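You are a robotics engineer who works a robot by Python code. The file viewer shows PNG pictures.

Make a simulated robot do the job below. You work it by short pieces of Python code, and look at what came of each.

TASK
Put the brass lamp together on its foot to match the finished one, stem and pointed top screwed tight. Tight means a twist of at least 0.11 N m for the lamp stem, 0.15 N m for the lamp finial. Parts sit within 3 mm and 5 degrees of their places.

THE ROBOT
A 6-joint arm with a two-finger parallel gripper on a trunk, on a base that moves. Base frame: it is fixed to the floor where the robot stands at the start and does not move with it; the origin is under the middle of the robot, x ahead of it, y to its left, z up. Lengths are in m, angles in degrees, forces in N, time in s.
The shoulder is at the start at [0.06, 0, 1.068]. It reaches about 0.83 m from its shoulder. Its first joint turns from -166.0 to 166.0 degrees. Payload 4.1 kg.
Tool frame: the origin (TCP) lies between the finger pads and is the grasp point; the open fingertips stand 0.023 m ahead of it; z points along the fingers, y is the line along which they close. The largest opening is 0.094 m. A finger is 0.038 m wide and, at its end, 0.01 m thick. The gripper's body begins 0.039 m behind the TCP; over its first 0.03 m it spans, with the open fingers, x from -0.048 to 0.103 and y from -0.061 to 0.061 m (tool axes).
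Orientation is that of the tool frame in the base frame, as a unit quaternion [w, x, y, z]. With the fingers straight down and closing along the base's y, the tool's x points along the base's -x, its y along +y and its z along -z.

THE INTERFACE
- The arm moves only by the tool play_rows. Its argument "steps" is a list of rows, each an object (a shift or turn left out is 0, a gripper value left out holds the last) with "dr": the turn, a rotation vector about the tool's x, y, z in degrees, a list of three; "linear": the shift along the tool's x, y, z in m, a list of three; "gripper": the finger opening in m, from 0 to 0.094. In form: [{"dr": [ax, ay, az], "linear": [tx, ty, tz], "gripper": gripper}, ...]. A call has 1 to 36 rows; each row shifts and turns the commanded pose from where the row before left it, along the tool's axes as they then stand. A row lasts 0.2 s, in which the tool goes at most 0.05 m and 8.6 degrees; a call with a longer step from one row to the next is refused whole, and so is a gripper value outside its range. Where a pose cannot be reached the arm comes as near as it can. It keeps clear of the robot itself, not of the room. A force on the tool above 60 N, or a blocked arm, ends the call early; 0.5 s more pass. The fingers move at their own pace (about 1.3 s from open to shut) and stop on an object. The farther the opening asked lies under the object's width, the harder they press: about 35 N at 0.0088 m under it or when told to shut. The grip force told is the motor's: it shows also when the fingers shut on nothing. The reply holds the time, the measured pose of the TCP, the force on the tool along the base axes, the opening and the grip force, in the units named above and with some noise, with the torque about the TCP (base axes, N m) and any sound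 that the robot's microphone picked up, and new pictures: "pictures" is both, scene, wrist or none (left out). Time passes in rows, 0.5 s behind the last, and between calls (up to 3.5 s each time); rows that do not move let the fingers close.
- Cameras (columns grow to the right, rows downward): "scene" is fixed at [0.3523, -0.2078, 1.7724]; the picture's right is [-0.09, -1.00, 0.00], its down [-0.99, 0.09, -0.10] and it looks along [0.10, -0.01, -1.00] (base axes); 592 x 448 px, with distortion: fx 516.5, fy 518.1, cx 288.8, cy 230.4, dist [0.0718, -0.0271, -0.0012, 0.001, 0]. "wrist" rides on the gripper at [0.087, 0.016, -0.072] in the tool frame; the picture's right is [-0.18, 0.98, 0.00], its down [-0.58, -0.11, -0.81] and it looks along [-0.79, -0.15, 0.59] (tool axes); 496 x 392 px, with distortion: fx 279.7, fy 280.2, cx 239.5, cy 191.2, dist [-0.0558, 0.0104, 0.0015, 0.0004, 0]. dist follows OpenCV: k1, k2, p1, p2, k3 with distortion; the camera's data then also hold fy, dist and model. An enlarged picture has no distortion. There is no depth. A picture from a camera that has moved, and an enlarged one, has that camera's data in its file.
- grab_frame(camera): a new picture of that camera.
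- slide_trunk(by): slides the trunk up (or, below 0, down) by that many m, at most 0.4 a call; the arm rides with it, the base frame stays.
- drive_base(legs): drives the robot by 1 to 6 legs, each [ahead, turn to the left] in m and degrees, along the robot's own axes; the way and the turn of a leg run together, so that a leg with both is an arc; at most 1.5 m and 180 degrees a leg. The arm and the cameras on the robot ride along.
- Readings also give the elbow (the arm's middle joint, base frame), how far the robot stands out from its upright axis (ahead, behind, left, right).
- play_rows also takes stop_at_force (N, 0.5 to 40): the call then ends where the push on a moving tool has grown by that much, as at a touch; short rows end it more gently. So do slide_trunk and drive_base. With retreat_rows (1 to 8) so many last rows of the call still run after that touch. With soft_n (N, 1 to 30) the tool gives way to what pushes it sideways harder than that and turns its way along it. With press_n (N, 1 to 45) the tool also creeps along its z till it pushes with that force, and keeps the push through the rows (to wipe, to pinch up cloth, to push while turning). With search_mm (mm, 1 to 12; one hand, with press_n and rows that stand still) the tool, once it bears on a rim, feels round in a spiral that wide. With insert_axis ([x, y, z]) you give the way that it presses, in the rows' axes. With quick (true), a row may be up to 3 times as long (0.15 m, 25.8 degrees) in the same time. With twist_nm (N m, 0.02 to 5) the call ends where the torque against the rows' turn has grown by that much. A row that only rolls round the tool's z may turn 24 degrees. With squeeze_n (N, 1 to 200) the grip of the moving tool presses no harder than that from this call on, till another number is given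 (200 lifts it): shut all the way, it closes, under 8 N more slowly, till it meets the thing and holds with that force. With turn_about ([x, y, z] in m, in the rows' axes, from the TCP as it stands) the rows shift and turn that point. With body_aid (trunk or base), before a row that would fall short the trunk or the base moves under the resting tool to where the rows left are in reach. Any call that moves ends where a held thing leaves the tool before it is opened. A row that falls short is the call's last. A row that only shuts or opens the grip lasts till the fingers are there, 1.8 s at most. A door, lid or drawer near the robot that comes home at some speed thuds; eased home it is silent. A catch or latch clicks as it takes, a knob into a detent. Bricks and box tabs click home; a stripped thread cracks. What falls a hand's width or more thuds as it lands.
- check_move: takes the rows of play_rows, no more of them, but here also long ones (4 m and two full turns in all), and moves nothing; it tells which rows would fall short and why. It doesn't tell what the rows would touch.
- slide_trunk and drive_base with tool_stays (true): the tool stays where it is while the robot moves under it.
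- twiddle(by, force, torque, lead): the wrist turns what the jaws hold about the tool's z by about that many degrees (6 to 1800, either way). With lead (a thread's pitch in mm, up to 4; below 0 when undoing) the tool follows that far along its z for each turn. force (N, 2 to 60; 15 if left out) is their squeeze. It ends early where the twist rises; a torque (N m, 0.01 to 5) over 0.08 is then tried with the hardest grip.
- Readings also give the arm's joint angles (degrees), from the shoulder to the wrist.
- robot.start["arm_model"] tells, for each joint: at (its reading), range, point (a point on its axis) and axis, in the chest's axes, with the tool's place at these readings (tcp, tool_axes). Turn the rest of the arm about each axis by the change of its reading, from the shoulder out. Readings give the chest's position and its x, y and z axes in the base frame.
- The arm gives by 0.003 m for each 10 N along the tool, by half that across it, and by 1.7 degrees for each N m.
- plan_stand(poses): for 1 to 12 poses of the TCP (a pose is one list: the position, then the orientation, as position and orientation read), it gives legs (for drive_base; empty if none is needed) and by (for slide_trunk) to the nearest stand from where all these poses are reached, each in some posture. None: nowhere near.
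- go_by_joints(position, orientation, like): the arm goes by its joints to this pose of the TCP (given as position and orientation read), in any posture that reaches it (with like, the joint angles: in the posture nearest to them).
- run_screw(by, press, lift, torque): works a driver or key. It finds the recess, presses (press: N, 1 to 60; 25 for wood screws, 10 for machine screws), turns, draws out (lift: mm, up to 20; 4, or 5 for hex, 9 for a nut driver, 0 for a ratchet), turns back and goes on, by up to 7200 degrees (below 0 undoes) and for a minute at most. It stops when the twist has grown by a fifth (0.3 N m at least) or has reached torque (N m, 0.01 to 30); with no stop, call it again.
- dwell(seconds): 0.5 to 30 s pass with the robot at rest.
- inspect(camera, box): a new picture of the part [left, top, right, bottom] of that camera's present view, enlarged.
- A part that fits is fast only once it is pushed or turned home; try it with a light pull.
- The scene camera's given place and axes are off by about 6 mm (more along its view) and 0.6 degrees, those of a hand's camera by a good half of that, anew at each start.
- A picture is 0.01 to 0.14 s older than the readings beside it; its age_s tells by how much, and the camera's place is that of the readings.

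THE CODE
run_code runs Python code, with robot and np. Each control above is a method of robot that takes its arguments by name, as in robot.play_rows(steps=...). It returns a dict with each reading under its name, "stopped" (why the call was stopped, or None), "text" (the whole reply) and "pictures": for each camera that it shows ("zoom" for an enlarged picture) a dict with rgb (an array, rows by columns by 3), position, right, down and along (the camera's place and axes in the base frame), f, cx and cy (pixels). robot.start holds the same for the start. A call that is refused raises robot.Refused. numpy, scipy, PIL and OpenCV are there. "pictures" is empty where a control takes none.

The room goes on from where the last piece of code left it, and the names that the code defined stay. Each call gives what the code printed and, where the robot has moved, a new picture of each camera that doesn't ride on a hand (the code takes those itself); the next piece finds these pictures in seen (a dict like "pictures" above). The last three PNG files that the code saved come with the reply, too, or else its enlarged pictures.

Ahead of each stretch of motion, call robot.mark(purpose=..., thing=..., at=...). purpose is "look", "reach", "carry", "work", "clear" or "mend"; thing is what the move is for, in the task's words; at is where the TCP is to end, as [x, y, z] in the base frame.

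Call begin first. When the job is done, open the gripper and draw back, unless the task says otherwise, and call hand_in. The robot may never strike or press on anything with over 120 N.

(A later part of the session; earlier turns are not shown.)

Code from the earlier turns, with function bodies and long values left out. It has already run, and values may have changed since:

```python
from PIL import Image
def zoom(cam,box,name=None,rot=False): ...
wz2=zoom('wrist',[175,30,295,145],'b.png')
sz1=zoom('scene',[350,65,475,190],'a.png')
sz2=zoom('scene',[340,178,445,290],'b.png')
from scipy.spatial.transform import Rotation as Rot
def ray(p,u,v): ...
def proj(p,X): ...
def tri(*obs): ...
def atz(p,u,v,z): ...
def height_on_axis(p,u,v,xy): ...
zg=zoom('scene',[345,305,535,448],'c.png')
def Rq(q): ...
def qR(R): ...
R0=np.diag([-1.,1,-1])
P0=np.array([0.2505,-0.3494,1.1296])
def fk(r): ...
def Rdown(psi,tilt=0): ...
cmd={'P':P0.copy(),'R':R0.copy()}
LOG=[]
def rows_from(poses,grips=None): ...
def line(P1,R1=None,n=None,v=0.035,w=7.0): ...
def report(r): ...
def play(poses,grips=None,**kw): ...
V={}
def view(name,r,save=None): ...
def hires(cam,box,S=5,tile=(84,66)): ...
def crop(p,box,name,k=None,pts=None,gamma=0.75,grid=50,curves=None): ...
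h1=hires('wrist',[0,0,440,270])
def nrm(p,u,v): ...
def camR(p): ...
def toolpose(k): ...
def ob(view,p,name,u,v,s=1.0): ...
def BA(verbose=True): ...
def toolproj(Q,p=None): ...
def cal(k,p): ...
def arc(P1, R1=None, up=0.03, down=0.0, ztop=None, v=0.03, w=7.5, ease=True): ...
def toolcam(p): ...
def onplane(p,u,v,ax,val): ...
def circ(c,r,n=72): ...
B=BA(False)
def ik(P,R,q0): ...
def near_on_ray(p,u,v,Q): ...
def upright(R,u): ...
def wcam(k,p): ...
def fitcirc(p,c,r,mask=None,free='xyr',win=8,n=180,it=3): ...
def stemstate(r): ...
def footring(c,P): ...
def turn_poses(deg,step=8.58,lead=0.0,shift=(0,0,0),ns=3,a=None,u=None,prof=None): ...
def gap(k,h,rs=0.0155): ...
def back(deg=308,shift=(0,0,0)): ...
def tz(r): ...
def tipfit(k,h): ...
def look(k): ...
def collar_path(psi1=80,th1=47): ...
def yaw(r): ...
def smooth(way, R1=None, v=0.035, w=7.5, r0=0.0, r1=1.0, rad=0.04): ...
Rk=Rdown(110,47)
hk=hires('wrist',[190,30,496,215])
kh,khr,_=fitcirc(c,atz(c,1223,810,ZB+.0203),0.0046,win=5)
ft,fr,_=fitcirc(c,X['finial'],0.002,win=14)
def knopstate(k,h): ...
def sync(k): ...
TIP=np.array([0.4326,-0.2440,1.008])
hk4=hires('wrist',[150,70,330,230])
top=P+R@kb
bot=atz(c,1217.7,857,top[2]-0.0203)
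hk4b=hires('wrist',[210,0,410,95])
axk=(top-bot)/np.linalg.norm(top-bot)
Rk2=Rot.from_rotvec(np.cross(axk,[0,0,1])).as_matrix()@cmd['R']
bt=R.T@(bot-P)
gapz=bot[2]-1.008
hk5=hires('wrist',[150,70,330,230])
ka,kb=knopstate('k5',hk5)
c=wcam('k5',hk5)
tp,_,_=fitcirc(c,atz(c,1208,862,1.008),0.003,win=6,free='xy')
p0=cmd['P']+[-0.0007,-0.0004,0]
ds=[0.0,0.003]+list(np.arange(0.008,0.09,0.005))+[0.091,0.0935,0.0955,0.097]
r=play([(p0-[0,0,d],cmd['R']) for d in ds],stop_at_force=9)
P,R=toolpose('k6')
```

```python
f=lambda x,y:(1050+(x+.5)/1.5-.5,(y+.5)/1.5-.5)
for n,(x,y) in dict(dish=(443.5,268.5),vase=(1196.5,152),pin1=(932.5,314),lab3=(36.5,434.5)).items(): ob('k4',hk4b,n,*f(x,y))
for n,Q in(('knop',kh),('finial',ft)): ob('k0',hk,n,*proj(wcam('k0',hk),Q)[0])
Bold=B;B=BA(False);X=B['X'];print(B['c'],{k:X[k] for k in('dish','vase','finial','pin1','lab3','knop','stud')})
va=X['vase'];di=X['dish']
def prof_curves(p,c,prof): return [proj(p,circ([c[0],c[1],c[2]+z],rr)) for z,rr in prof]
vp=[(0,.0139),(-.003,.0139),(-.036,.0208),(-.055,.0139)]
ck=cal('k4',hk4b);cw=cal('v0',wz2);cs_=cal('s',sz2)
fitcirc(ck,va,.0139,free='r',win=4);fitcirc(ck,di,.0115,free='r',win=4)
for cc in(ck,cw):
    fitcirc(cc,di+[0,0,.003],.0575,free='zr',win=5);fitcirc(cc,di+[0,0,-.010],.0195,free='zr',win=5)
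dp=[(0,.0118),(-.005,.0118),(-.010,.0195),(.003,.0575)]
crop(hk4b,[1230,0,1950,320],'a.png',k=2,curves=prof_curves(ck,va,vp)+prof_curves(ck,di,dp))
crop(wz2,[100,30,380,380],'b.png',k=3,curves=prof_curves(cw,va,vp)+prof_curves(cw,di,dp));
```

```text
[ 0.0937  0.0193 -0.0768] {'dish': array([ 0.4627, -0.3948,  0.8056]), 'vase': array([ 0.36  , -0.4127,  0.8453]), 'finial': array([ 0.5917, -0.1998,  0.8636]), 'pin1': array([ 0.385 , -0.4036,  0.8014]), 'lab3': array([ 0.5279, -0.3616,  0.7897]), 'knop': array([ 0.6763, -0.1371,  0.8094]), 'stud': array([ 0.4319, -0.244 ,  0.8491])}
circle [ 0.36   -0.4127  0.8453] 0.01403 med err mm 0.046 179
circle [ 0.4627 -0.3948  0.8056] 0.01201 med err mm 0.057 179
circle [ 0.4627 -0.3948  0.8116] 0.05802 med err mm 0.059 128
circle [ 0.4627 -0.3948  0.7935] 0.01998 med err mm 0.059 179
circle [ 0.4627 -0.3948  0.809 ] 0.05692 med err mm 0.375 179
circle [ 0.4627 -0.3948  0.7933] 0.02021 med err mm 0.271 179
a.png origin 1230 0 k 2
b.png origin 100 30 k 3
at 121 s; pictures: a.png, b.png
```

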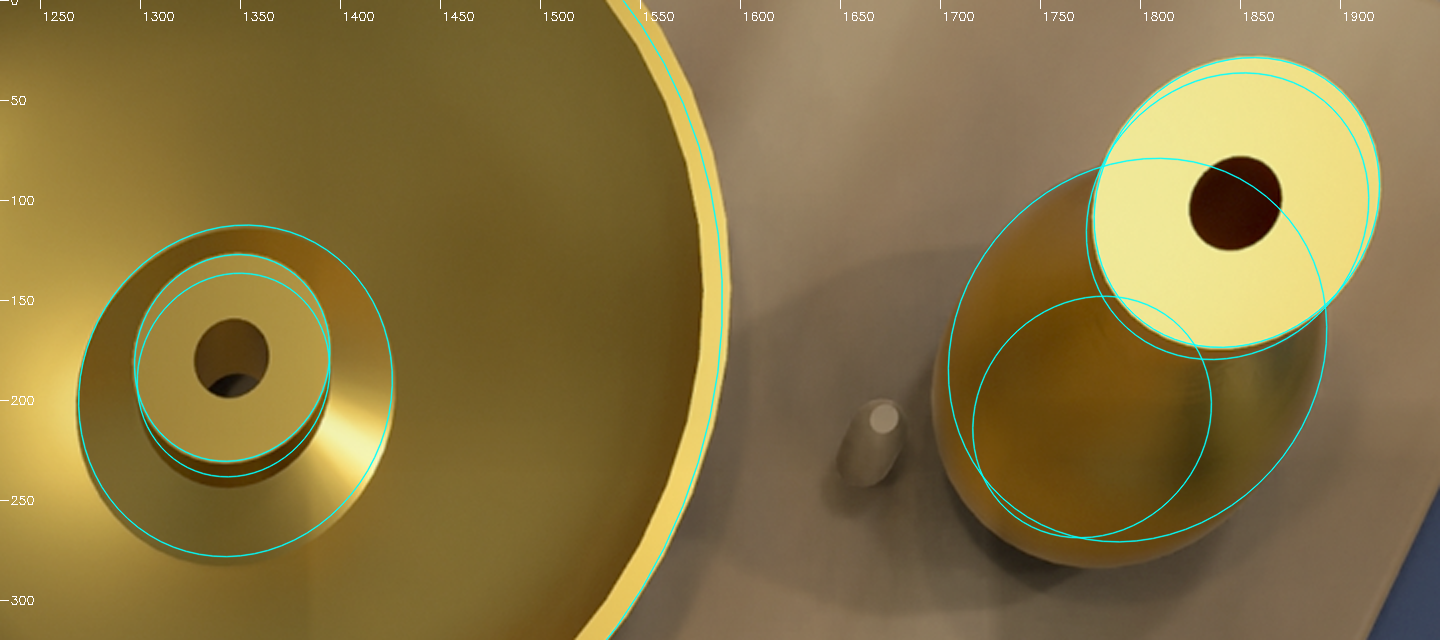

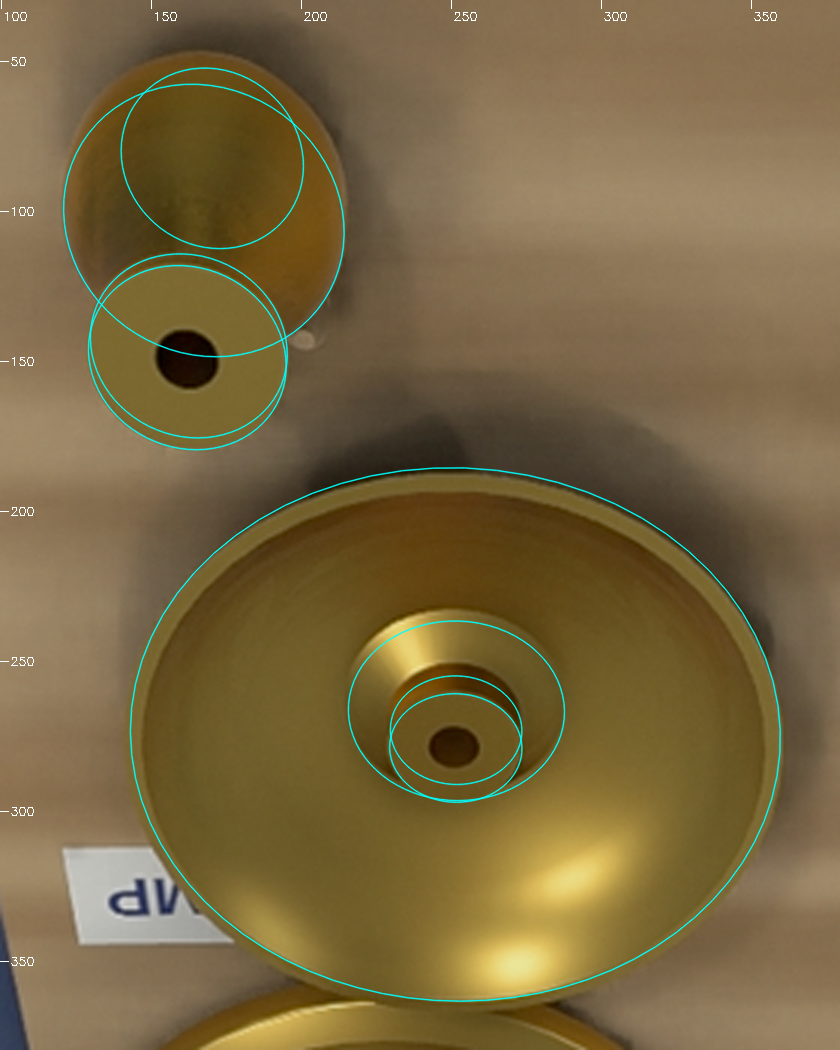

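```python
ZB=0.7897;ZTIP=1.0088
sync('k6')
vf_t=np.array([-0.0115,0,0.0155])
Gv=va-[0,0,0.002]-Rk@vf_t
robot.mark(purpose='clear',thing='flat brass knop of the lamp',at=[float(x) for x in cmd['P']])
r=play([(cmd['P'],cmd['R'])],grips=[0.068])
robot.mark(purpose='reach',thing='vase-shaped sleeve of the lamp',at=[float(x) for x in Gv])
ps=smooth([cmd['P']+[-0.012,0.008,0.135],[0.375,-0.35,1.04],Gv+[0,0,0.075],Gv+[0,0,0.03]],Rk,rad=[0.03,0.06,0.03])
q=r['joint angles']
for p,Rr in ps:
    q,c=ik(p,Rr,q);print(p,q.round(0),'rod tip in tool',Rr.T@(np.r_[TIP[:2],ZTIP]-p))
g=[0.068]*4+[0.048]*(len(ps)-4)
r=play(ps,grips=g)
view('s0',r,'a.png');hs0=hires('wrist',[0,0,330,230]);V['s0']['hi']=hs0
```

```text
stopped None | t 121.6 pos [0.432, -0.2422, 0.9327] cmd [ 0.4318 -0.2423  0.9338] fk [ 0.4317 -0.2423  0.9338] chest [-0.0019, 0.0003, 1.0687]
  rot err [-0.0621 -0.0517  0.0628] F [-0.7, 0.1, 0.6] T [-0.02, 0.0, 0.01] w 0.0682 g 0.1 q [20.3, 24.4, 0.0, 128.4, -101.5, 34.5, -37.8]
  >> mean force: [0.14, -0.24, -0.06]
  >> joints allow a turn about the tool's z of: [210.0, -130.0]
[ 0.4305 -0.2414  0.9475] [ 20.  22.   0. 129. -98.  34. -42.] rod tip in tool [ 0.047  -0.001  -0.0395]
[ 0.4275 -0.2394  0.9816] [ 20.  16.   0. 129. -90.  34. -51.] rod tip in tool [ 0.024  -0.0032 -0.0141]
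[ 0.4245 -0.2374  1.0158] [ 20.  11.   0. 129. -81.  34. -62.] rod tip in tool [ 0.001  -0.0053  0.0114]
[ 0.4209 -0.2366  1.0499] [ 20.   6.   0. 128. -73.  36. -72.] rod tip in tool [-0.0225 -0.0084  0.0361]
[ 0.4092 -0.2616  1.062 ] [ 25.   4.   0. 127. -71.  33. -77.] rod tip in tool [-0.0446 -0.0281  0.0301]
[ 0.3971 -0.2928  1.0542] [ 30.   5.   0. 127. -75.  29. -77.] rod tip in tool [-0.0561 -0.0502  0.0064]
[ 0.3856 -0.3233  1.0434] [ 36.   8.   0. 126. -80.  25. -76.] rod tip in tool [-0.065  -0.0715 -0.019 ]
[ 0.376  -0.3505  1.025 ] [ 40.  12.   0. 125. -89.  21. -69.] rod tip in tool [-0.0667 -0.0898 -0.0478]
[ 0.3689 -0.3726  0.9998] [  44.   16.    0.  124. -103.   19.  -58.] rod tip in tool [-0.0609 -0.104  -0.0785]
[ 0.3641 -0.3901  0.9706] [  46.   22.    0.  123. -117.   19.  -45.] rod tip in tool [-0.0496 -0.1145 -0.1092]
[ 0.3601 -0.4047  0.9399] [  48.   27.    0.  121. -129.   21.  -34.] rod tip in tool [-0.0356 -0.1231 -0.1392]
[ 0.3588 -0.4094  0.906 ] [  48.   33.    0.  120. -138.   24.  -24.] rod tip in tool [-0.0136 -0.1259 -0.1653]
[ 0.3588 -0.4094  0.8923] [  48.   35.    0.  120. -141.   25.  -21.] rod tip in tool [-0.0036 -0.1259 -0.1747]
stopped None | t 124.6 pos [0.359, -0.4084, 0.8919] cmd [ 0.3588 -0.4094  0.8923] fk [ 0.3588 -0.4091  0.8923] chest [-0.0019, 0.0002, 1.0687]
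  rot err [-0.0145  0.1915  0.2529] F [0.0, 0.1, -0.2] T [0.01, 0.02, 0.0] w 0.0478 g 0.2 q [48.5, 35.0, 0.0, 120.0, -140.8, 25.0, -21.6]
  >> joints allow a turn about the tool's z of: [190.0, -150.0]
cam in tool [ 0.0869  0.0156 -0.0724] [-0.7946 -0.1461  0.5893] [-0.1801  0.9837  0.001 ]
at 125 s; pictures: scene, a.png
```

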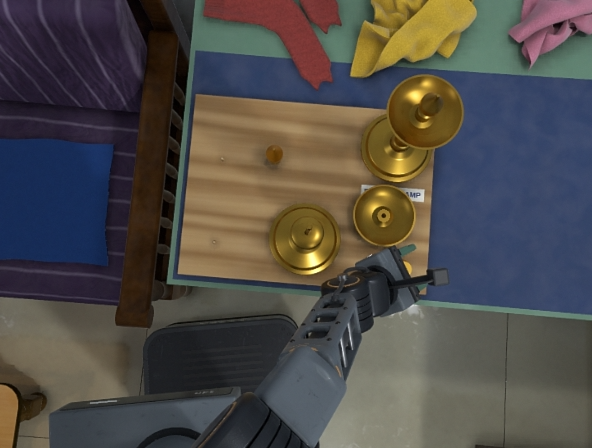

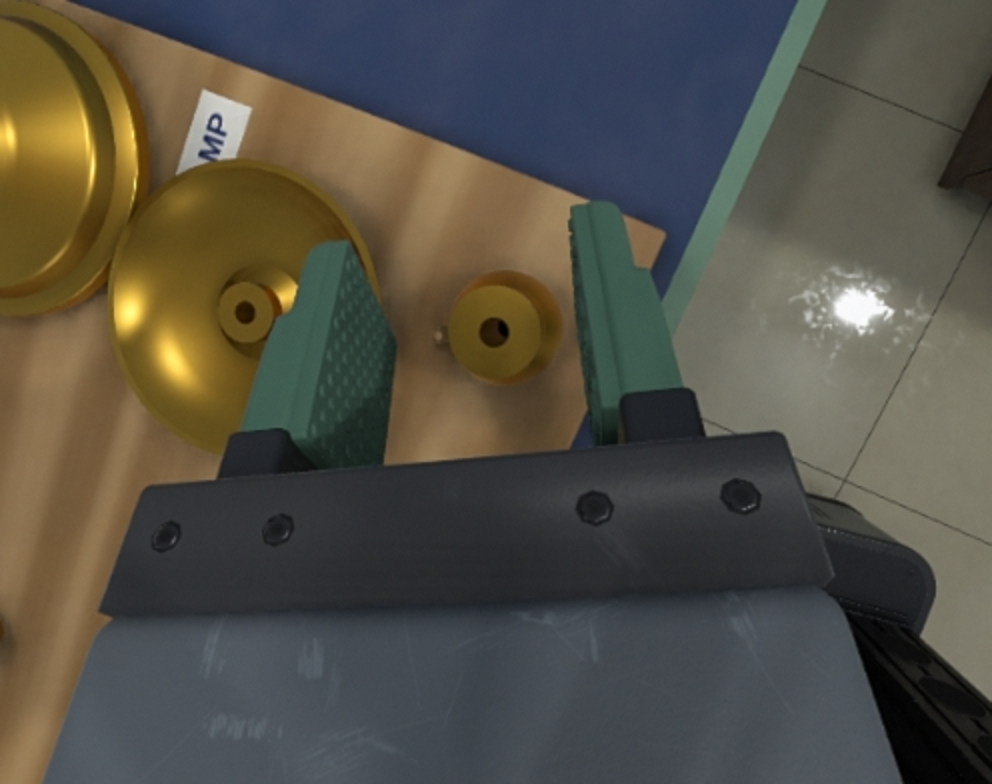

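```python
c=wcam('s0',hs0);P,R=toolpose('s0')
vt,vr,_=fitcirc(c,atz(c,1235,828,va[2]),0.01403,free='xyz',win=6)
vb,vbr,_=fitcirc(c,vt-[0,0,.0385],0.021,free='xyr',win=6)
dh,_,_=fitcirc(c,atz(c,605,778,di[2]),0.00455,free='xy',win=6)
print('vase top',vt,'bulge-top',vb-vt,'dish',dh)
d=vt-[0,0,0.002]-(P+R@vf_t);print(d)
G=cmd['P']+d
r=play([(G+[0,0,z],cmd['R']) for z in(0.016,0.005,0.0)],grips=[0.042]*3)
view('s1',r);hs1=hires('wrist',[180,110,310,230]);V['s1']['hi']=hs1
def vasestate(k,h,mask=None):
    c=wcam(k,h);P,R=toolpose(k)
    a,_,_=fitcirc(c,P+R@vf_t+[0,0,.002],0.00455,free='xy',win=20,it=4)
    a2,_,_=fitcirc(c,a,0.01403,free='xyz',win=5,mask=mask)
    b,_,_=fitcirc(c,a2-[0,0,.0385],vbr,free='xy',win=10,mask=mask)
    print('  top in tool',R.T@(a2-P),'bulge-top',b-a2);return R.T@(a2-P),R.T@(b-P)
sa,sb=vasestate('s1',hs1)
crop(hs1,[950,600,1500,1100],'a.png',k=2,gamma=.6);
```

```text
circle [ 0.3601 -0.4124  0.8454] 0.01403 med err mm 0.031 179
circle [ 0.3603 -0.4122  0.8069] 0.02124 med err mm 0.034 179
circle [ 0.4628 -0.3947  0.8056] 0.00455 med err mm 0.0 179
vase top [ 0.3601 -0.4124  0.8454] bulge-top [ 0.0002  0.0002 -0.0385] dish [ 0.4628 -0.3947  0.8056]
[ 0.     -0.0002 -0.0298]
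stopped None | t 125.6 pos [0.3591, -0.4097, 0.8624] cmd [ 0.3588 -0.4097  0.8624] fk [ 0.3586 -0.4093  0.8617] chest [-0.0019, 0.0003, 1.0687]
  rot err [-0.0407  0.0983 -0.1633] F [-0.7, 0.4, 0.2] T [0.0, -0.03, -0.03] w 0.0419 g 0.1 q [48.4, 40.1, 0.0, 118.7, -144.5, 28.1, -17.0]
  >> joints allow a turn about the tool's z of: [190.0, -150.0]
cam in tool [ 0.0869  0.0158 -0.0745] [-0.7923 -0.1472  0.5922] [-0.1863  0.9825 -0.0052]
circle [ 0.36   -0.4121  0.8454] 0.00455 med err mm 0.0 179
circle [ 0.36   -0.4121  0.8454] 0.01403 med err mm 0.023 179
circle [ 0.3602 -0.4119  0.8069] 0.02124 med err mm 0.057 179
  top in tool [-0.0101 -0.0003  0.014 ] bulge-top [ 0.0002  0.0001 -0.0385]
a.png origin 950 600 k 2
at 126 s; pictures: scene, a.png
```

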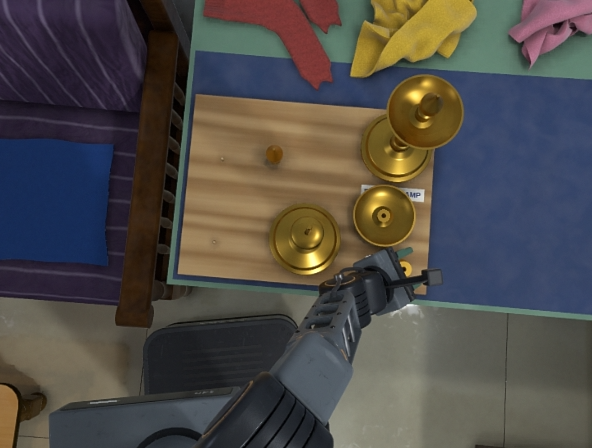

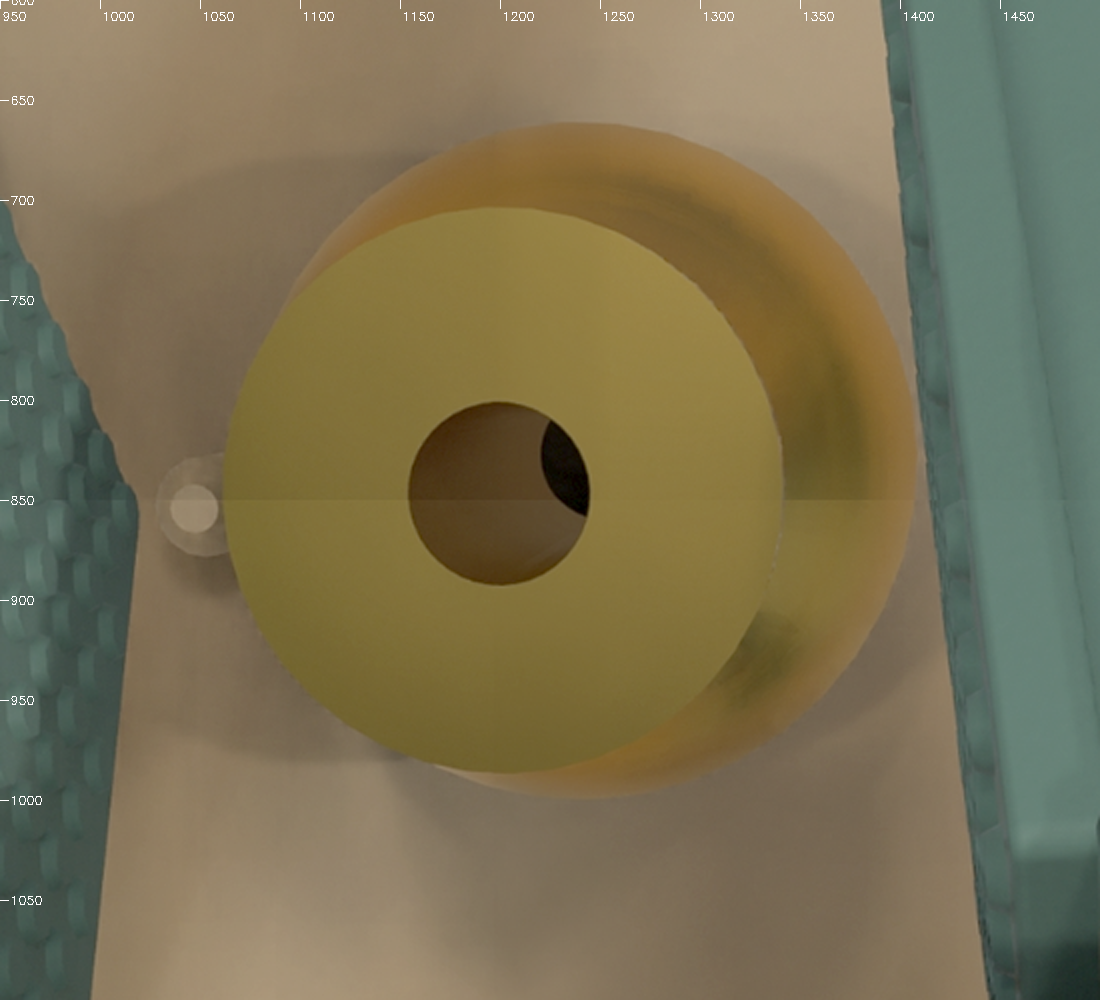

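```python
r=play([(cmd['P'],cmd['R'])],grips=[0.0])
view('s2',r);hs2=hires('wrist',[180,110,310,230]);V['s2']['hi']=hs2
mk=lambda u,v:(u<1300)
sa,sb=vasestate('s2',hs2,mk)
P,R=toolpose('s2');tilt=np.degrees(np.linalg.norm((R@(sb-sa))[:2]-[.0002,.0001])/.0385);print('tilt',tilt)
if r['width']>0.024 and tilt<2:
    sync('s2')
    TIP=np.array([0.4328,-0.2438,ZTIP])
    T1=TIP+[0,0,0.0557+0.008]-Rk@sa
    robot.mark(purpose='carry',thing='vase-shaped sleeve of the lamp',at=[float(x) for x in T1-[0,0,0.094]])
    ps=smooth([cmd['P']+[0,0,0.08],T1+[-0.028,-0.065,0.012],T1+[0,0,0.012],T1],Rk,rad=[0.05,0.05,0.012],v=0.03)
    r=play(ps)
    view('s3',r,'a.png');hs3=hires('wrist',[180,70,340,230]);V['s3']['hi']=hs3
    sa,sb=vasestate('s3',hs3,mk)
    crop(hs3,[950,520,1600,1120],'b.png',k=1.6,gamma=.6);
```

```text
stopped None | t 126.6 pos [0.3585, -0.4089, 0.8627] cmd [ 0.3588 -0.4097  0.8624] fk [ 0.3589 -0.4098  0.8634] chest [-0.0019, 0.0003, 1.0687]
  rot err [-0.0407  0.0983 -0.1633] F [0.3, 0.2, -0.2] T [0.01, 0.03, 0.02] w 0.0273 g 35.2 q [48.4, 39.9, 0.0, 118.7, -144.4, 28.1, -17.0]
  >> mean force: [-0.26, 0.04, -0.33]
  >> joints allow a turn about the tool's z of: [190.0, -150.0]
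cam in tool [ 0.0872  0.0157 -0.0746] [-0.7918 -0.1464  0.593 ] [-0.1852  0.9827 -0.0046]
circle [ 0.3602 -0.4124  0.8464] 0.00455 med err mm 0.001 179
circle [ 0.3602 -0.4124  0.8459] 0.01403 med err mm 0.025 135
circle [ 0.3607 -0.4122  0.8074] 0.02124 med err mm 0.067 112
  top in tool [-0.0105 -0.0003  0.0145] bulge-top [ 0.0004  0.0001 -0.0385]
tilt 0.32931369765794694
stopped None | t 129.7 pos [0.4317, -0.2392, 1.0906] cmd [ 0.4313 -0.2406  1.09  ] fk [ 0.4313 -0.2385  1.0899] chest [-0.0019, 0.0004, 1.0687]
  rot err [-0.0029  0.3115  0.1031] F [-0.7, -0.4, -2.5] T [0.02, -0.01, -0.02] w 0.0273 g 35.0 q [19.7, 3.0, 0.0, 122.7, -63.3, 38.9, -83.8]
  >> joints allow a turn about the tool's z of: [250.0, -90.0]
cam in tool [ 0.0853  0.0156 -0.0753] [-0.7942 -0.1444  0.5901] [-0.1783  0.984   0.0009]
circle [ 0.4326 -0.2416  1.0733] 0.00455 med err mm 0.001 179
circle [ 0.4326 -0.2416  1.0728] 0.01403 med err mm 0.023 135
circle [ 0.433  -0.2416  1.0343] 0.02124 med err mm 0.104 112
  top in tool [-0.0104 -0.0003  0.0145] bulge-top [ 0.0004 -0.0001 -0.0385]
b.png origin 950 520 k 1.6
at 130 s; pictures: scene, a.png, b.png
```

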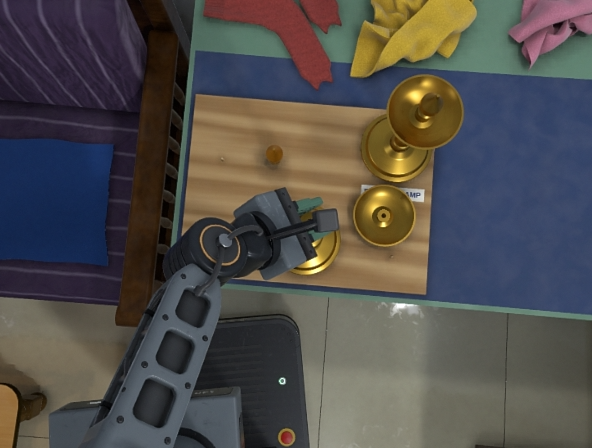

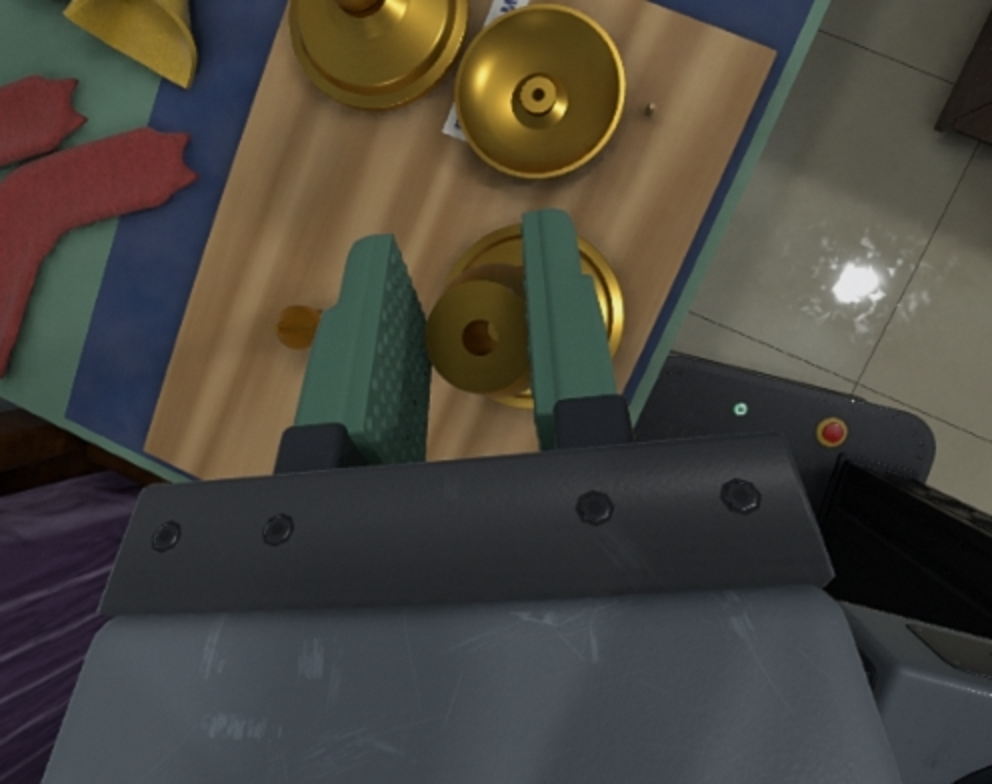

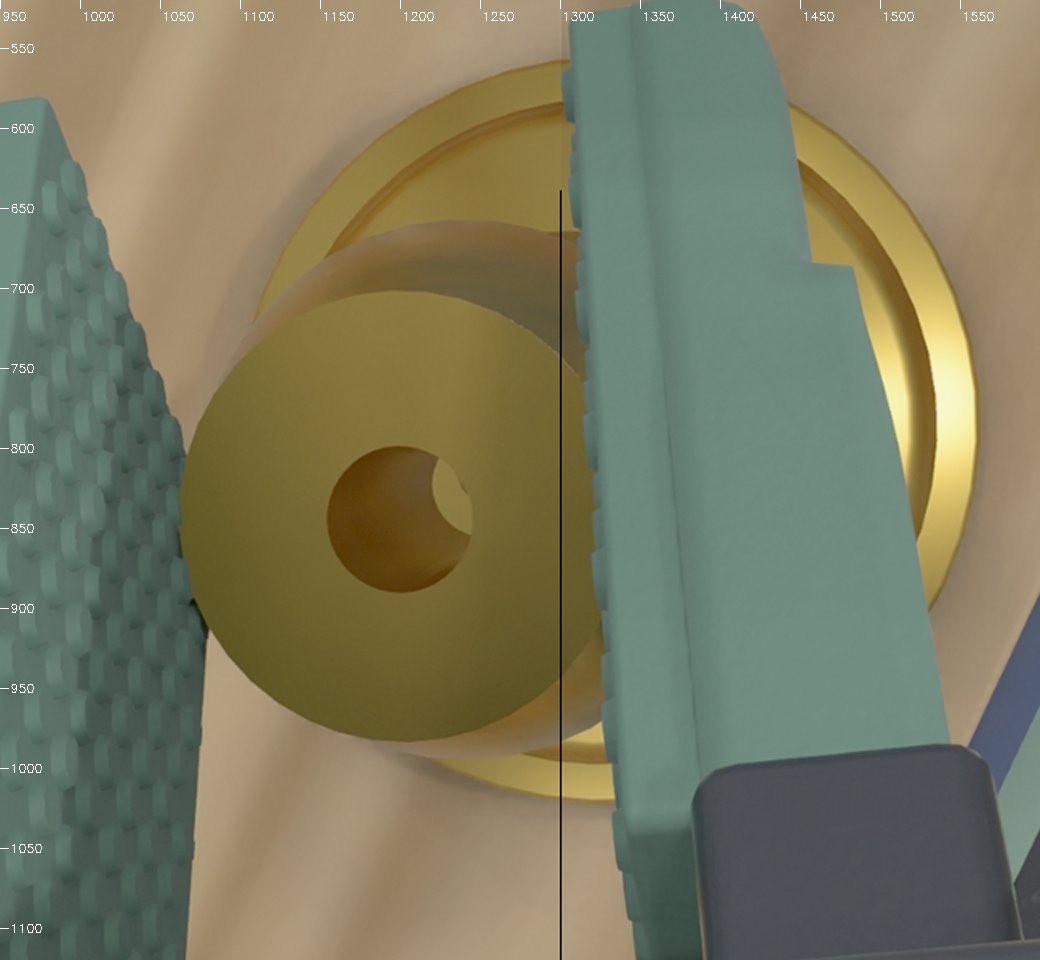

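```python
c=wcam('s3',hs3);P,R=toolpose('s3');top=P+R@sa
fo,_,_=fitcirc(c,[0.4326,-0.2438,0.801],0.06,mask=lambda u,v:((u>1170)&(u<1290)&(v<680))|((u>1460)&(v<840))|((u>1290)&(u<1320)&(v>900)),free='xy',win=6,n=360)
c4=wcam('k4',hk4)
fo4,_,_=fitcirc(c4,[0.4326,-0.2438,0.801],0.06,mask=lambda u,v:((u>1290)&(u<1450)&(v<680)),free='y',win=6,n=360)
print('k4 tip',atz(c4,1221.7,863.5,ZTIP))
bot,_,_=fitcirc(c,atz(c,1252.5,823,top[2]-0.0557),0.00455,mask=lambda u,v:((u-1199.5)**2+(v-844)**2<42**2),free='xy',win=4)
print('top',top,'bot',bot,'tilt',np.degrees((top-bot)[:2]/.0557))
crop(hs3,[1180,770,1300,890],'a.png',k=7,gamma=.6,grid=20,curves=[proj(c,circ(np.r_[fo[:2],ZTIP-.001],.004))]);
```

```text
circle [ 0.4326 -0.2435  0.801 ] 0.06 med err mm 0.01 110
circle [ 0.4326 -0.2438  0.801 ] 0.06 med err mm 0.059 41
k4 tip [ 0.4323 -0.2437  1.0088]
circle [ 0.4327 -0.2419  1.0171] 0.00455 med err mm 0.001 46
top [ 0.4326 -0.2416  1.0728] bot [ 0.4327 -0.2419  1.0171] tilt [-0.0609  0.3906]
a.png origin 1180 770 k 7
at 130 s; pictures: a.png
```

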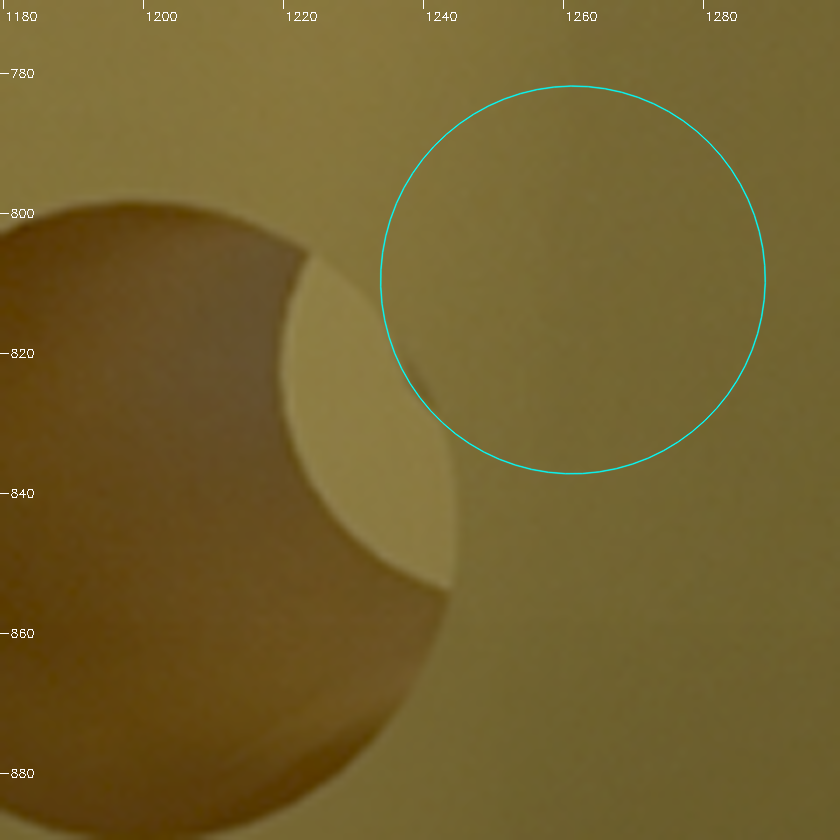

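```python
sync('s3');cmd['P']=P.copy()
bt=R.T@(bot-P);axk=(top-bot)/np.linalg.norm(top-bot)
Rv=Rot.from_rotvec(0.8*np.cross(axk,[0,0,1])).as_matrix()@cmd['R']
p0=cmd['P']+cmd['R']@bt+(fo-bot)*[1,1,0]-Rv@bt
r=play([(p0-[0,0,0.003],Rv),(p0-[0,0,0.0058],Rv)])
def vaseoff(k):
    view(k,LOG[-1]);h=hires('wrist',[180,70,340,230]);V[k]['hi']=h
    c=wcam(k,h);P,R=toolpose(k)
    fo,_,_=fitcirc(c,[0.4326,-0.2438,0.801],0.06,mask=lambda u,v:((u>1170)&(u<1290)&(v<640))|((u>1490)&(v<840))|((u>1290)&(u<1320)&(v>900)),free='xy',win=8,n=360)
    print('bottom',P+R@bt,'offset bottom',fo-(P+R@bt),'top',fo-(P+R@sa));return (fo-(P+R@bt))*[1,1,0],(P+R@bt)[2]
off,zb=vaseoff('s4')
if np.linalg.norm(off)<0.002:
    p0=cmd['P']+off*0.9;D=zb-0.9225
    ds=[0.001,0.004]+list(np.arange(0.008,D-0.004,0.005))+[D-0.002,D,D+0.002,D+0.0035]
    r=play([(p0-[0,0,d],cmd['R']) for d in ds],stop_at_force=9)
    vaseoff('s5');Image.fromarray(V['s5']['pic']['rgb']).resize((992,784)).save('a.png')
```

```text
stopped None | t 130.4 pos [0.4318, -0.2421, 1.0859] cmd [ 0.4312 -0.2403  1.0845] fk [ 0.4315 -0.2418  1.0848] chest [-0.0018, 0.0002, 1.0687]
  rot err [-0.2768 -0.0198 -0.0293] F [0.0, -0.4, -2.8] T [-0.01, 0.01, 0.01] w 0.0273 g 35.5 q [20.2, 3.7, 0.0, 122.9, -64.5, 38.1, -82.6]
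  >> joints allow a turn about the tool's z of: [250.0, -90.0]
cam in tool [ 0.0868  0.0158 -0.0733] [-0.788  -0.1491  0.5973] [-0.1851  0.9827  0.0012]
circle [ 0.4334 -0.2439  0.801 ] 0.06 med err mm 0.064 88
bottom [ 0.4333 -0.245   1.0119] offset bottom [ 0.0001  0.0011 -0.2109] top [ 0.0003  0.0007 -0.2666]
stopped stopped in row 7: the force on the tool changed by as much as was asked; the commanded pose now lies on the row's line, as far along as the tool got | t 132.3 pos [0.4317, -0.2413, 1.0698] cmd [ 0.4317 -0.2413  1.0698] fk [ 0.4303 -0.2407  1.069 ] chest [-0.0018, 0.0003, 1.0686]
  rot err [-0.0604  0.0577 -0.1574] F [-0.4, 0.0, -2.8] T [0.0, 0.02, 0.0] w 0.0273 g 34.6 q [20.1, 5.1, 0.0, 124.3, -67.6, 37.1, -78.6]
  >> joints allow a turn about the tool's z of: [250.0, -90.0]
  >> stopped in row 7: the force on the tool changed by as much as was asked; the commanded pose now lies on the row's line, as far along as the tool got
cam in tool [ 0.0847  0.0181 -0.0737] [-0.7921 -0.1497  0.5916] [-0.1854  0.9826  0.0003]
circle [ 0.4327 -0.2439  0.801 ] 0.06 med err mm 0.003 93
bottom [ 0.4319 -0.2441  0.996 ] offset bottom [ 0.0008  0.0002 -0.195 ] top [ 0.0009 -0.0001 -0.2507]
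at 132 s; pictures: scene, a.png
```

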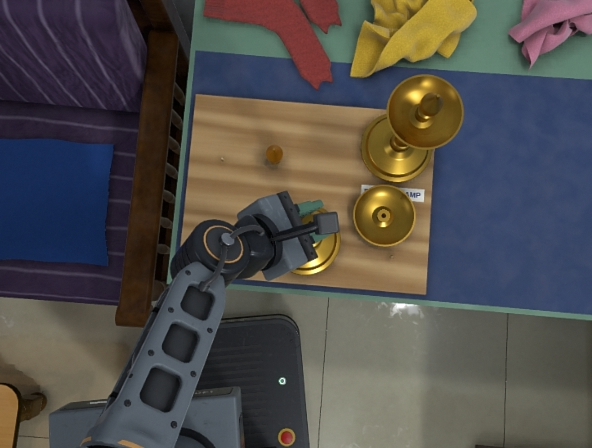

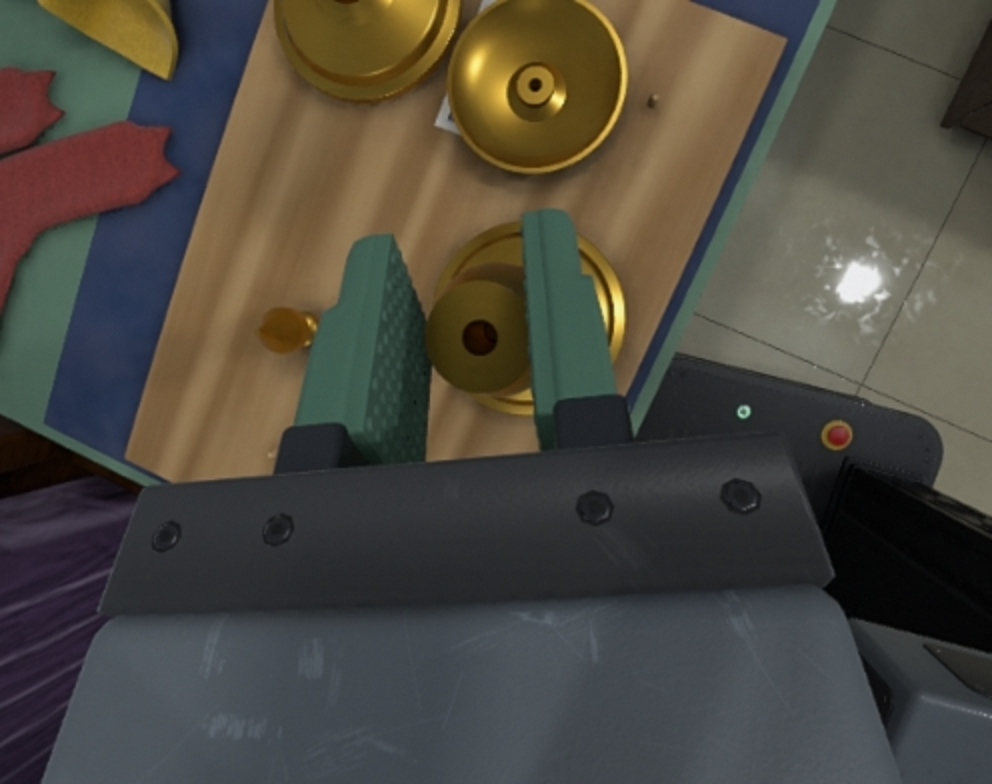

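```python
sync('s5')
p0=cmd['P']+[0.0007,0.0001,0];D=0.996-0.9225
ds=[0.0,0.003]+list(np.arange(0.008,D-0.004,0.005))+[D-0.002,D,D+0.002,D+0.0035]
r=play([(p0-[0,0,d],cmd['R']) for d in ds],stop_at_force=9)
vaseoff('s6');Image.fromarray(V['s6']['pic']['rgb']).resize((992,784)).save('a.png')
```

```text
stopped stopped in row 19: the force on the tool changed by as much as was asked; the commanded pose now lies on the row's line, as far along as the tool got | t 136.8 pos [0.4311, -0.2414, 0.9961] cmd [ 0.4311 -0.2414  0.9961] fk [ 0.4315 -0.241   0.9976] chest [-0.0018, 0.0002, 1.0686]
  rot err [-0.0318  0.2074  0.0058] F [-0.5, -1.2, -3.3] T [-0.04, 0.0, -0.01] w 0.0273 g 34.8 q [20.1, 14.3, 0.0, 127.7, -85.0, 34.0, -57.2]
  >> joints allow a turn about the tool's z of: [230.0, -110.0]
  >> stopped in row 19: the force on the tool changed by as much as was asked; the commanded pose now lies on the row's line, as far along as the tool got
cam in tool [ 0.0877  0.0152 -0.0743] [-0.793  -0.1463  0.5914] [-0.1824  0.9832 -0.0015]
circle [ 0.4333 -0.2437  0.801 ] 0.06 med err mm 0.052 89
bottom [ 0.4331 -0.2444  0.9241] offset bottom [ 0.0002  0.0007 -0.1231] top [ 0.0004  0.0004 -0.1788]
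at 137 s; pictures: scene, a.png
```

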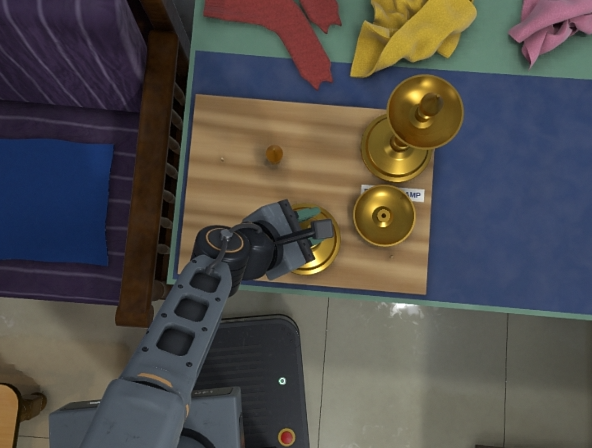

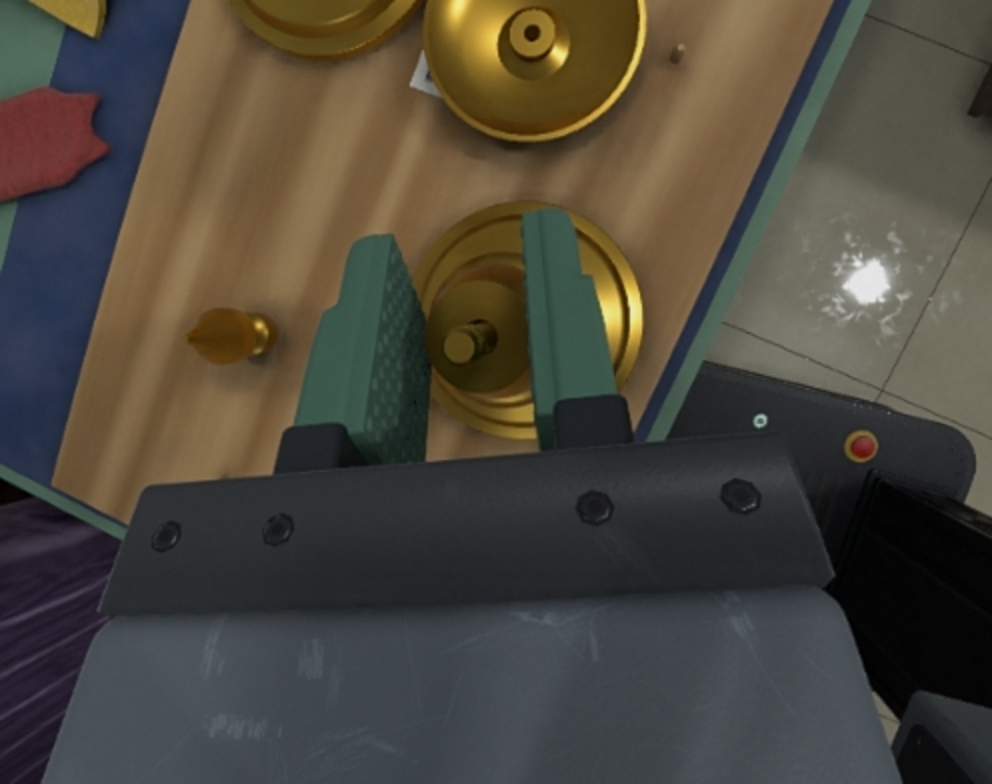

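```python
cg=cal('s',zg);wc=np.array([0.2506,-0.3494,1.3066]);a6=np.array([0.878,0.4787,0]);e1=np.array([0.4787,-0.878,0]);e2=np.array([0,0,1.])
t=np.linspace(0,2*np.pi,60)[:,None]
cur=[proj(cg,wc+a6*s+rr*(np.cos(t)*e1+np.sin(t)*e2)) for s,rr in((0.034,0.042),(-0.034,0.042))]
def box(x0,x1,y0,y1,z): return P0+np.array([[x0,y0,z],[x1,y0,z],[x1,y1,z],[x0,y1,z],[x0,y0,z]])@R0.T
cur+=[proj(cg,box(-.03,.03,-.046,.046,-0.107)),proj(cg,box(-.048,-.03,-.02,.02,-0.09))]
crop(zg,[0,0,592,450],'a.png',k=2,curves=cur)
cm=cal('s',sz1);mc,mr,_=fitcirc(cm,atz(cm,341.5,170,1.001),0.058,win=4)
print('model dish',mc,'distance',np.linalg.norm((mc-dh)[:2]))
fc=cal('v1',h1);fi=B['X']['finial']
fp=[(0,.002),(-.033,.0155),(-.042,.0155),(-.052,.008),(-.060,.0125),(-.074,.0125)]
Image.fromarray(np.hstack([crop(h1,[1110,580,1235,795],None,k=4,curves=prof_curves(fc,fi,fp)),crop(h1,[1110,580,1235,795],None,k=4)])).save('b.png')
```

```text
a.png origin 0 0 k 2
circle [ 0.5934 -0.4337  1.001 ] 0.05808 med err mm 0.002 179
model dish [ 0.5934 -0.4337  1.001 ] distance 0.13635923882405063
at 137 s; pictures: a.png, b.png
```

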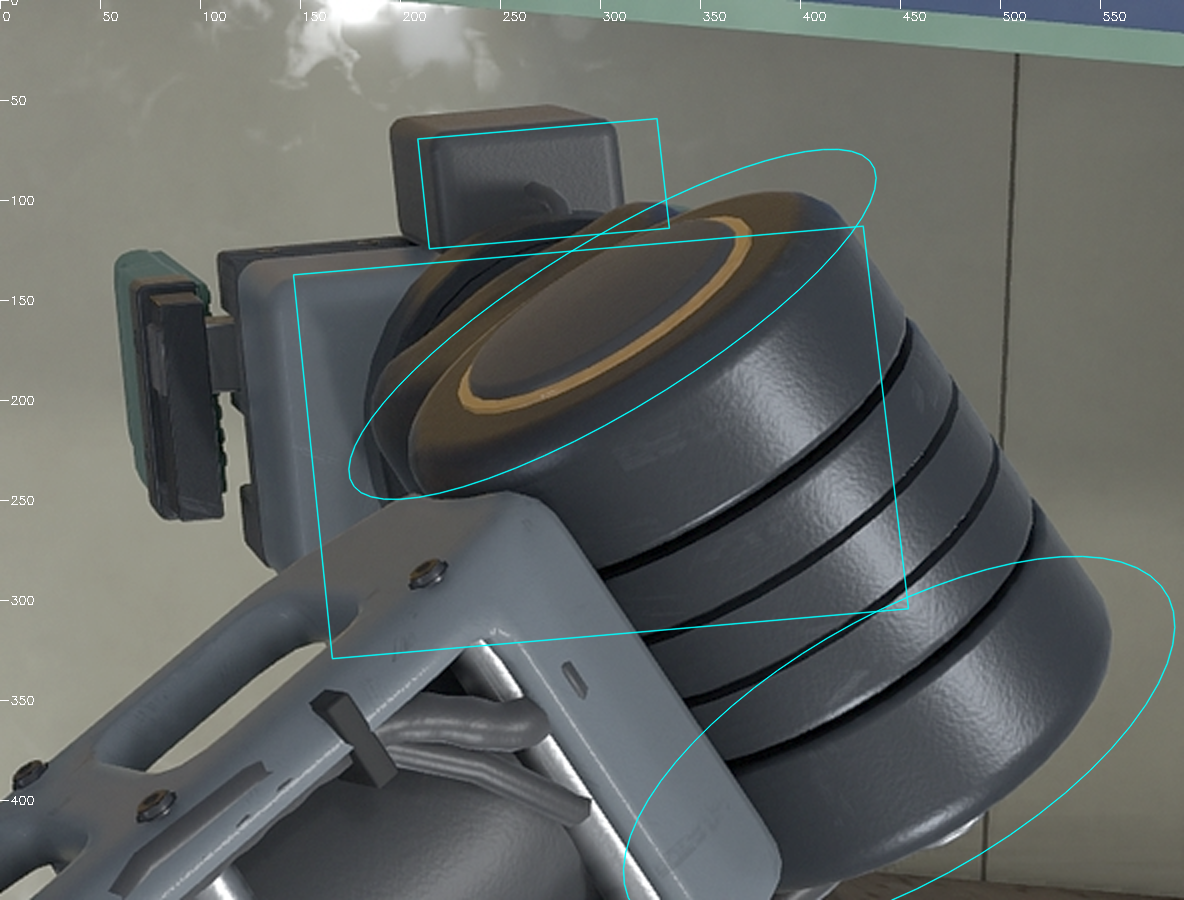

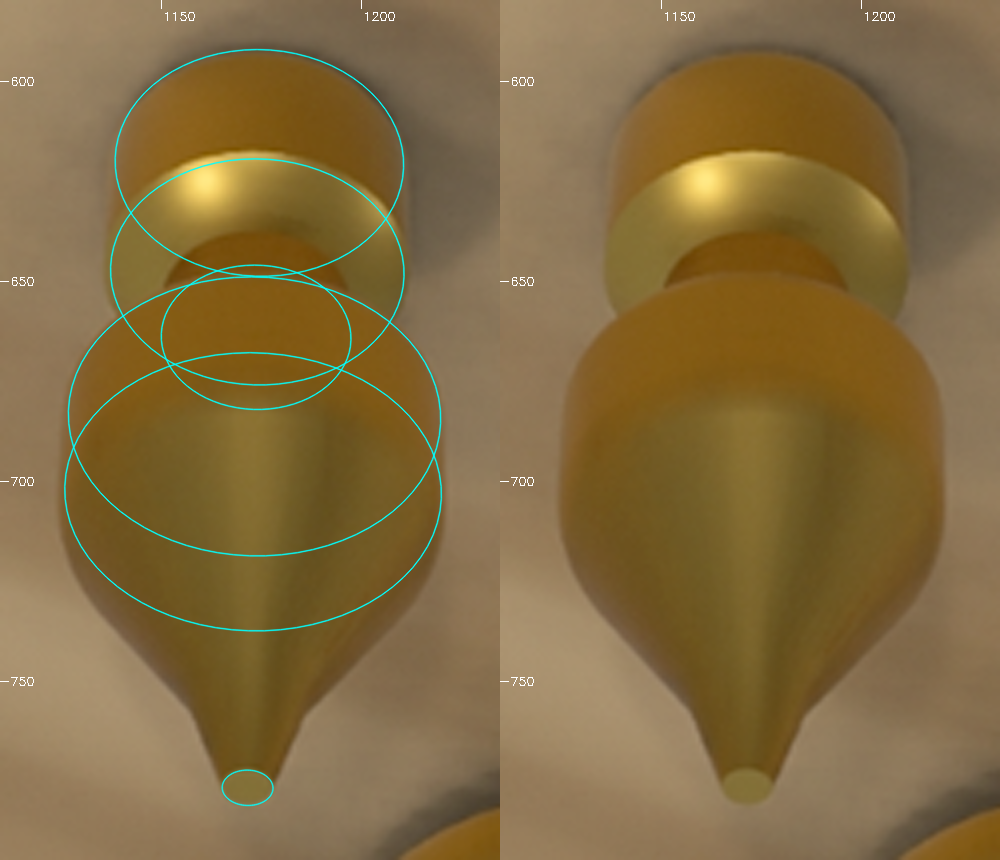

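```python
def handpts(P,R,q):
    g=[[x,y,z] for x in(-.03,0,.03) for y in(-.053,-.025,0,.025,.053) for z in(-.039,-.06,-.085,-.107)]
    g+=[[-.052,y,z] for y in(-.02,.02) for z in(-.058,-.09)]+[[x,y,z] for x in(-.019,.019) for y in(-.035,-.02,.02,.035) for z in(.023,-.01)]
    g+=[[x,y,z] for x in(.085,.125) for y in(0,.04) for z in(-.064,-.105)]
    pts=list(P+np.array(g)@R.T);w=P-R[:,2]*0.177
    return np.array(pts),w
def clearance(ps,obst):
    out=[]
    for P,R in ps:
        pts,w=handpts(P,R,None);best=[]
        for (cx,cy,rr,z0,z1) in obst:
            def dist(Q):
                dr=np.linalg.norm(Q[:,:2]-[cx,cy],axis=1)-rr;dz=np.maximum(z0-Q[:,2],Q[:,2]-z1)
                return np.hypot(np.maximum(dr,0),np.maximum(dz,0))
            best.append(min(dist(pts).min(),dist(w[None]).min()-0.05))
        out.append(best)
    return np.array(out)
MODEL=[(0.5934,-0.4337,0.058,0.979,1.002),(0.5934,-0.4337,0.029,0.79,1.07),(0.5934,-0.4337,0.068,0.79,0.815)]
OURS=[(0.4326,-0.2437,0.004,0.79,1.009),(0.4326,-0.2437,0.029,0.79,0.95)]
sync('s6')
Rd=Rdown(72);hub_t=np.array([0,0,0.023-0.0065]);Gd=dh-Rd@hub_t
ps=smooth([cmd['P']+[-0.004,0,0.065],[0.435,-0.33,1.045],Gd+[-0.012,0.003,0.14],Gd+[0,0,0.03]],Rd,r0=0.06,r1=0.72,rad=[0.025,0.05,0.05])
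cl=clearance(ps,MODEL+OURS);print(cl)
assert cl[:,:3].min()>0.02 and cl[:,3:].min()>0.012
robot.mark(purpose='clear',thing='vase-shaped sleeve of the lamp',at=[float(x) for x in cmd['P']])
r=play([(cmd['P'],cmd['R'])],grips=[0.042])
robot.mark(purpose='reach',thing='dish of the lamp',at=[float(x) for x in Gd])
r=play(ps,grips=[0.042]*5+[0.036]*(len(ps)-5))
view('d0',r,'a.png');hd0=hires('wrist',[100,0,380,220]);V['d0']['hi']=hd0
c=wcam('d0',hd0)
d1,_,_=fitcirc(c,dh,0.00455,free='xy',win=20,it=4)
d2,_,_=fitcirc(c,d1+[0,0,.006],0.058,free='xyz',win=8)
crop(hd0,[900,200,1500,750],'b.png',k=1.6,curves=prof_curves(c,d1,[(0,.012),(-.008,.012),(-.012,.02)]));
```

```text
[[0.1557 0.1845 0.2384 0.0151 0.0313]
 [0.159  0.1841 0.2609 0.0141 0.0602]
 [0.1491 0.1691 0.2666 0.0255 0.0778]
 [0.1253 0.1463 0.25   0.0397 0.0747]
 [0.1029 0.1265 0.2319 0.0597 0.0739]
 [0.0835 0.1055 0.2105 0.0615 0.0738]
 [0.0711 0.0878 0.1865 0.0605 0.0755]
 [0.0571 0.077  0.1611 0.067  0.0791]
 [0.042  0.071  0.1346 0.079  0.0847]
 [0.0349 0.0639 0.1043 0.0898 0.0764]
 [0.0306 0.0596 0.0728 0.0927 0.068 ]
 [0.0276 0.0559 0.0453 0.0944 0.0694]
 [0.0322 0.0543 0.0373 0.0952 0.0702]]
stopped None | t 137.5 pos [0.4312, -0.2414, 0.9961] cmd [ 0.4315 -0.241   0.9975] fk [ 0.4315 -0.2411  0.997 ] chest [-0.0019, 0.0003, 1.0687]
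  rot err [-0.019   0.1326  0.0022] F [-0.8, -0.2, -0.2] T [0.05, 0.05, 0.03] w 0.0423 g 0.1 q [20.1, 14.4, 0.0, 127.7, -85.1, 34.0, -57.2]
  >> mean force: [0.2, -0.33, -0.79]
  >> joints allow a turn about the tool's z of: [230.0, -110.0]
stopped None | t 140.6 pos [0.463, -0.3943, 0.8516] cmd [ 0.4628 -0.3947  0.8521] fk [ 0.4631 -0.3944  0.8508] chest [-0.0019, 0.0002, 1.0687]
  rot err [0.0927 0.0674 0.1811] F [-0.4, 0.5, -0.2] T [0.01, 0.03, 0.01] w 0.0366 g 0.1 q [44.4, 56.2, 0.0, 72.8, 0.1, 51.1, -116.5]
  >> joints allow a turn about the tool's z of: [290.0, -50.0]
cam in tool [ 0.0865  0.0171 -0.072 ] [-0.7928 -0.1489  0.591 ] [-0.1854  0.9827 -0.0012]
circle [ 0.4631 -0.3938  0.8056] 0.00455 med err mm 0.027 179
circle [ 0.4629 -0.394   0.8119] 0.058 med err mm 0.053 158
b.png origin 900 200 k 1.6
at 141 s; pictures: scene, a.png, b.png
```

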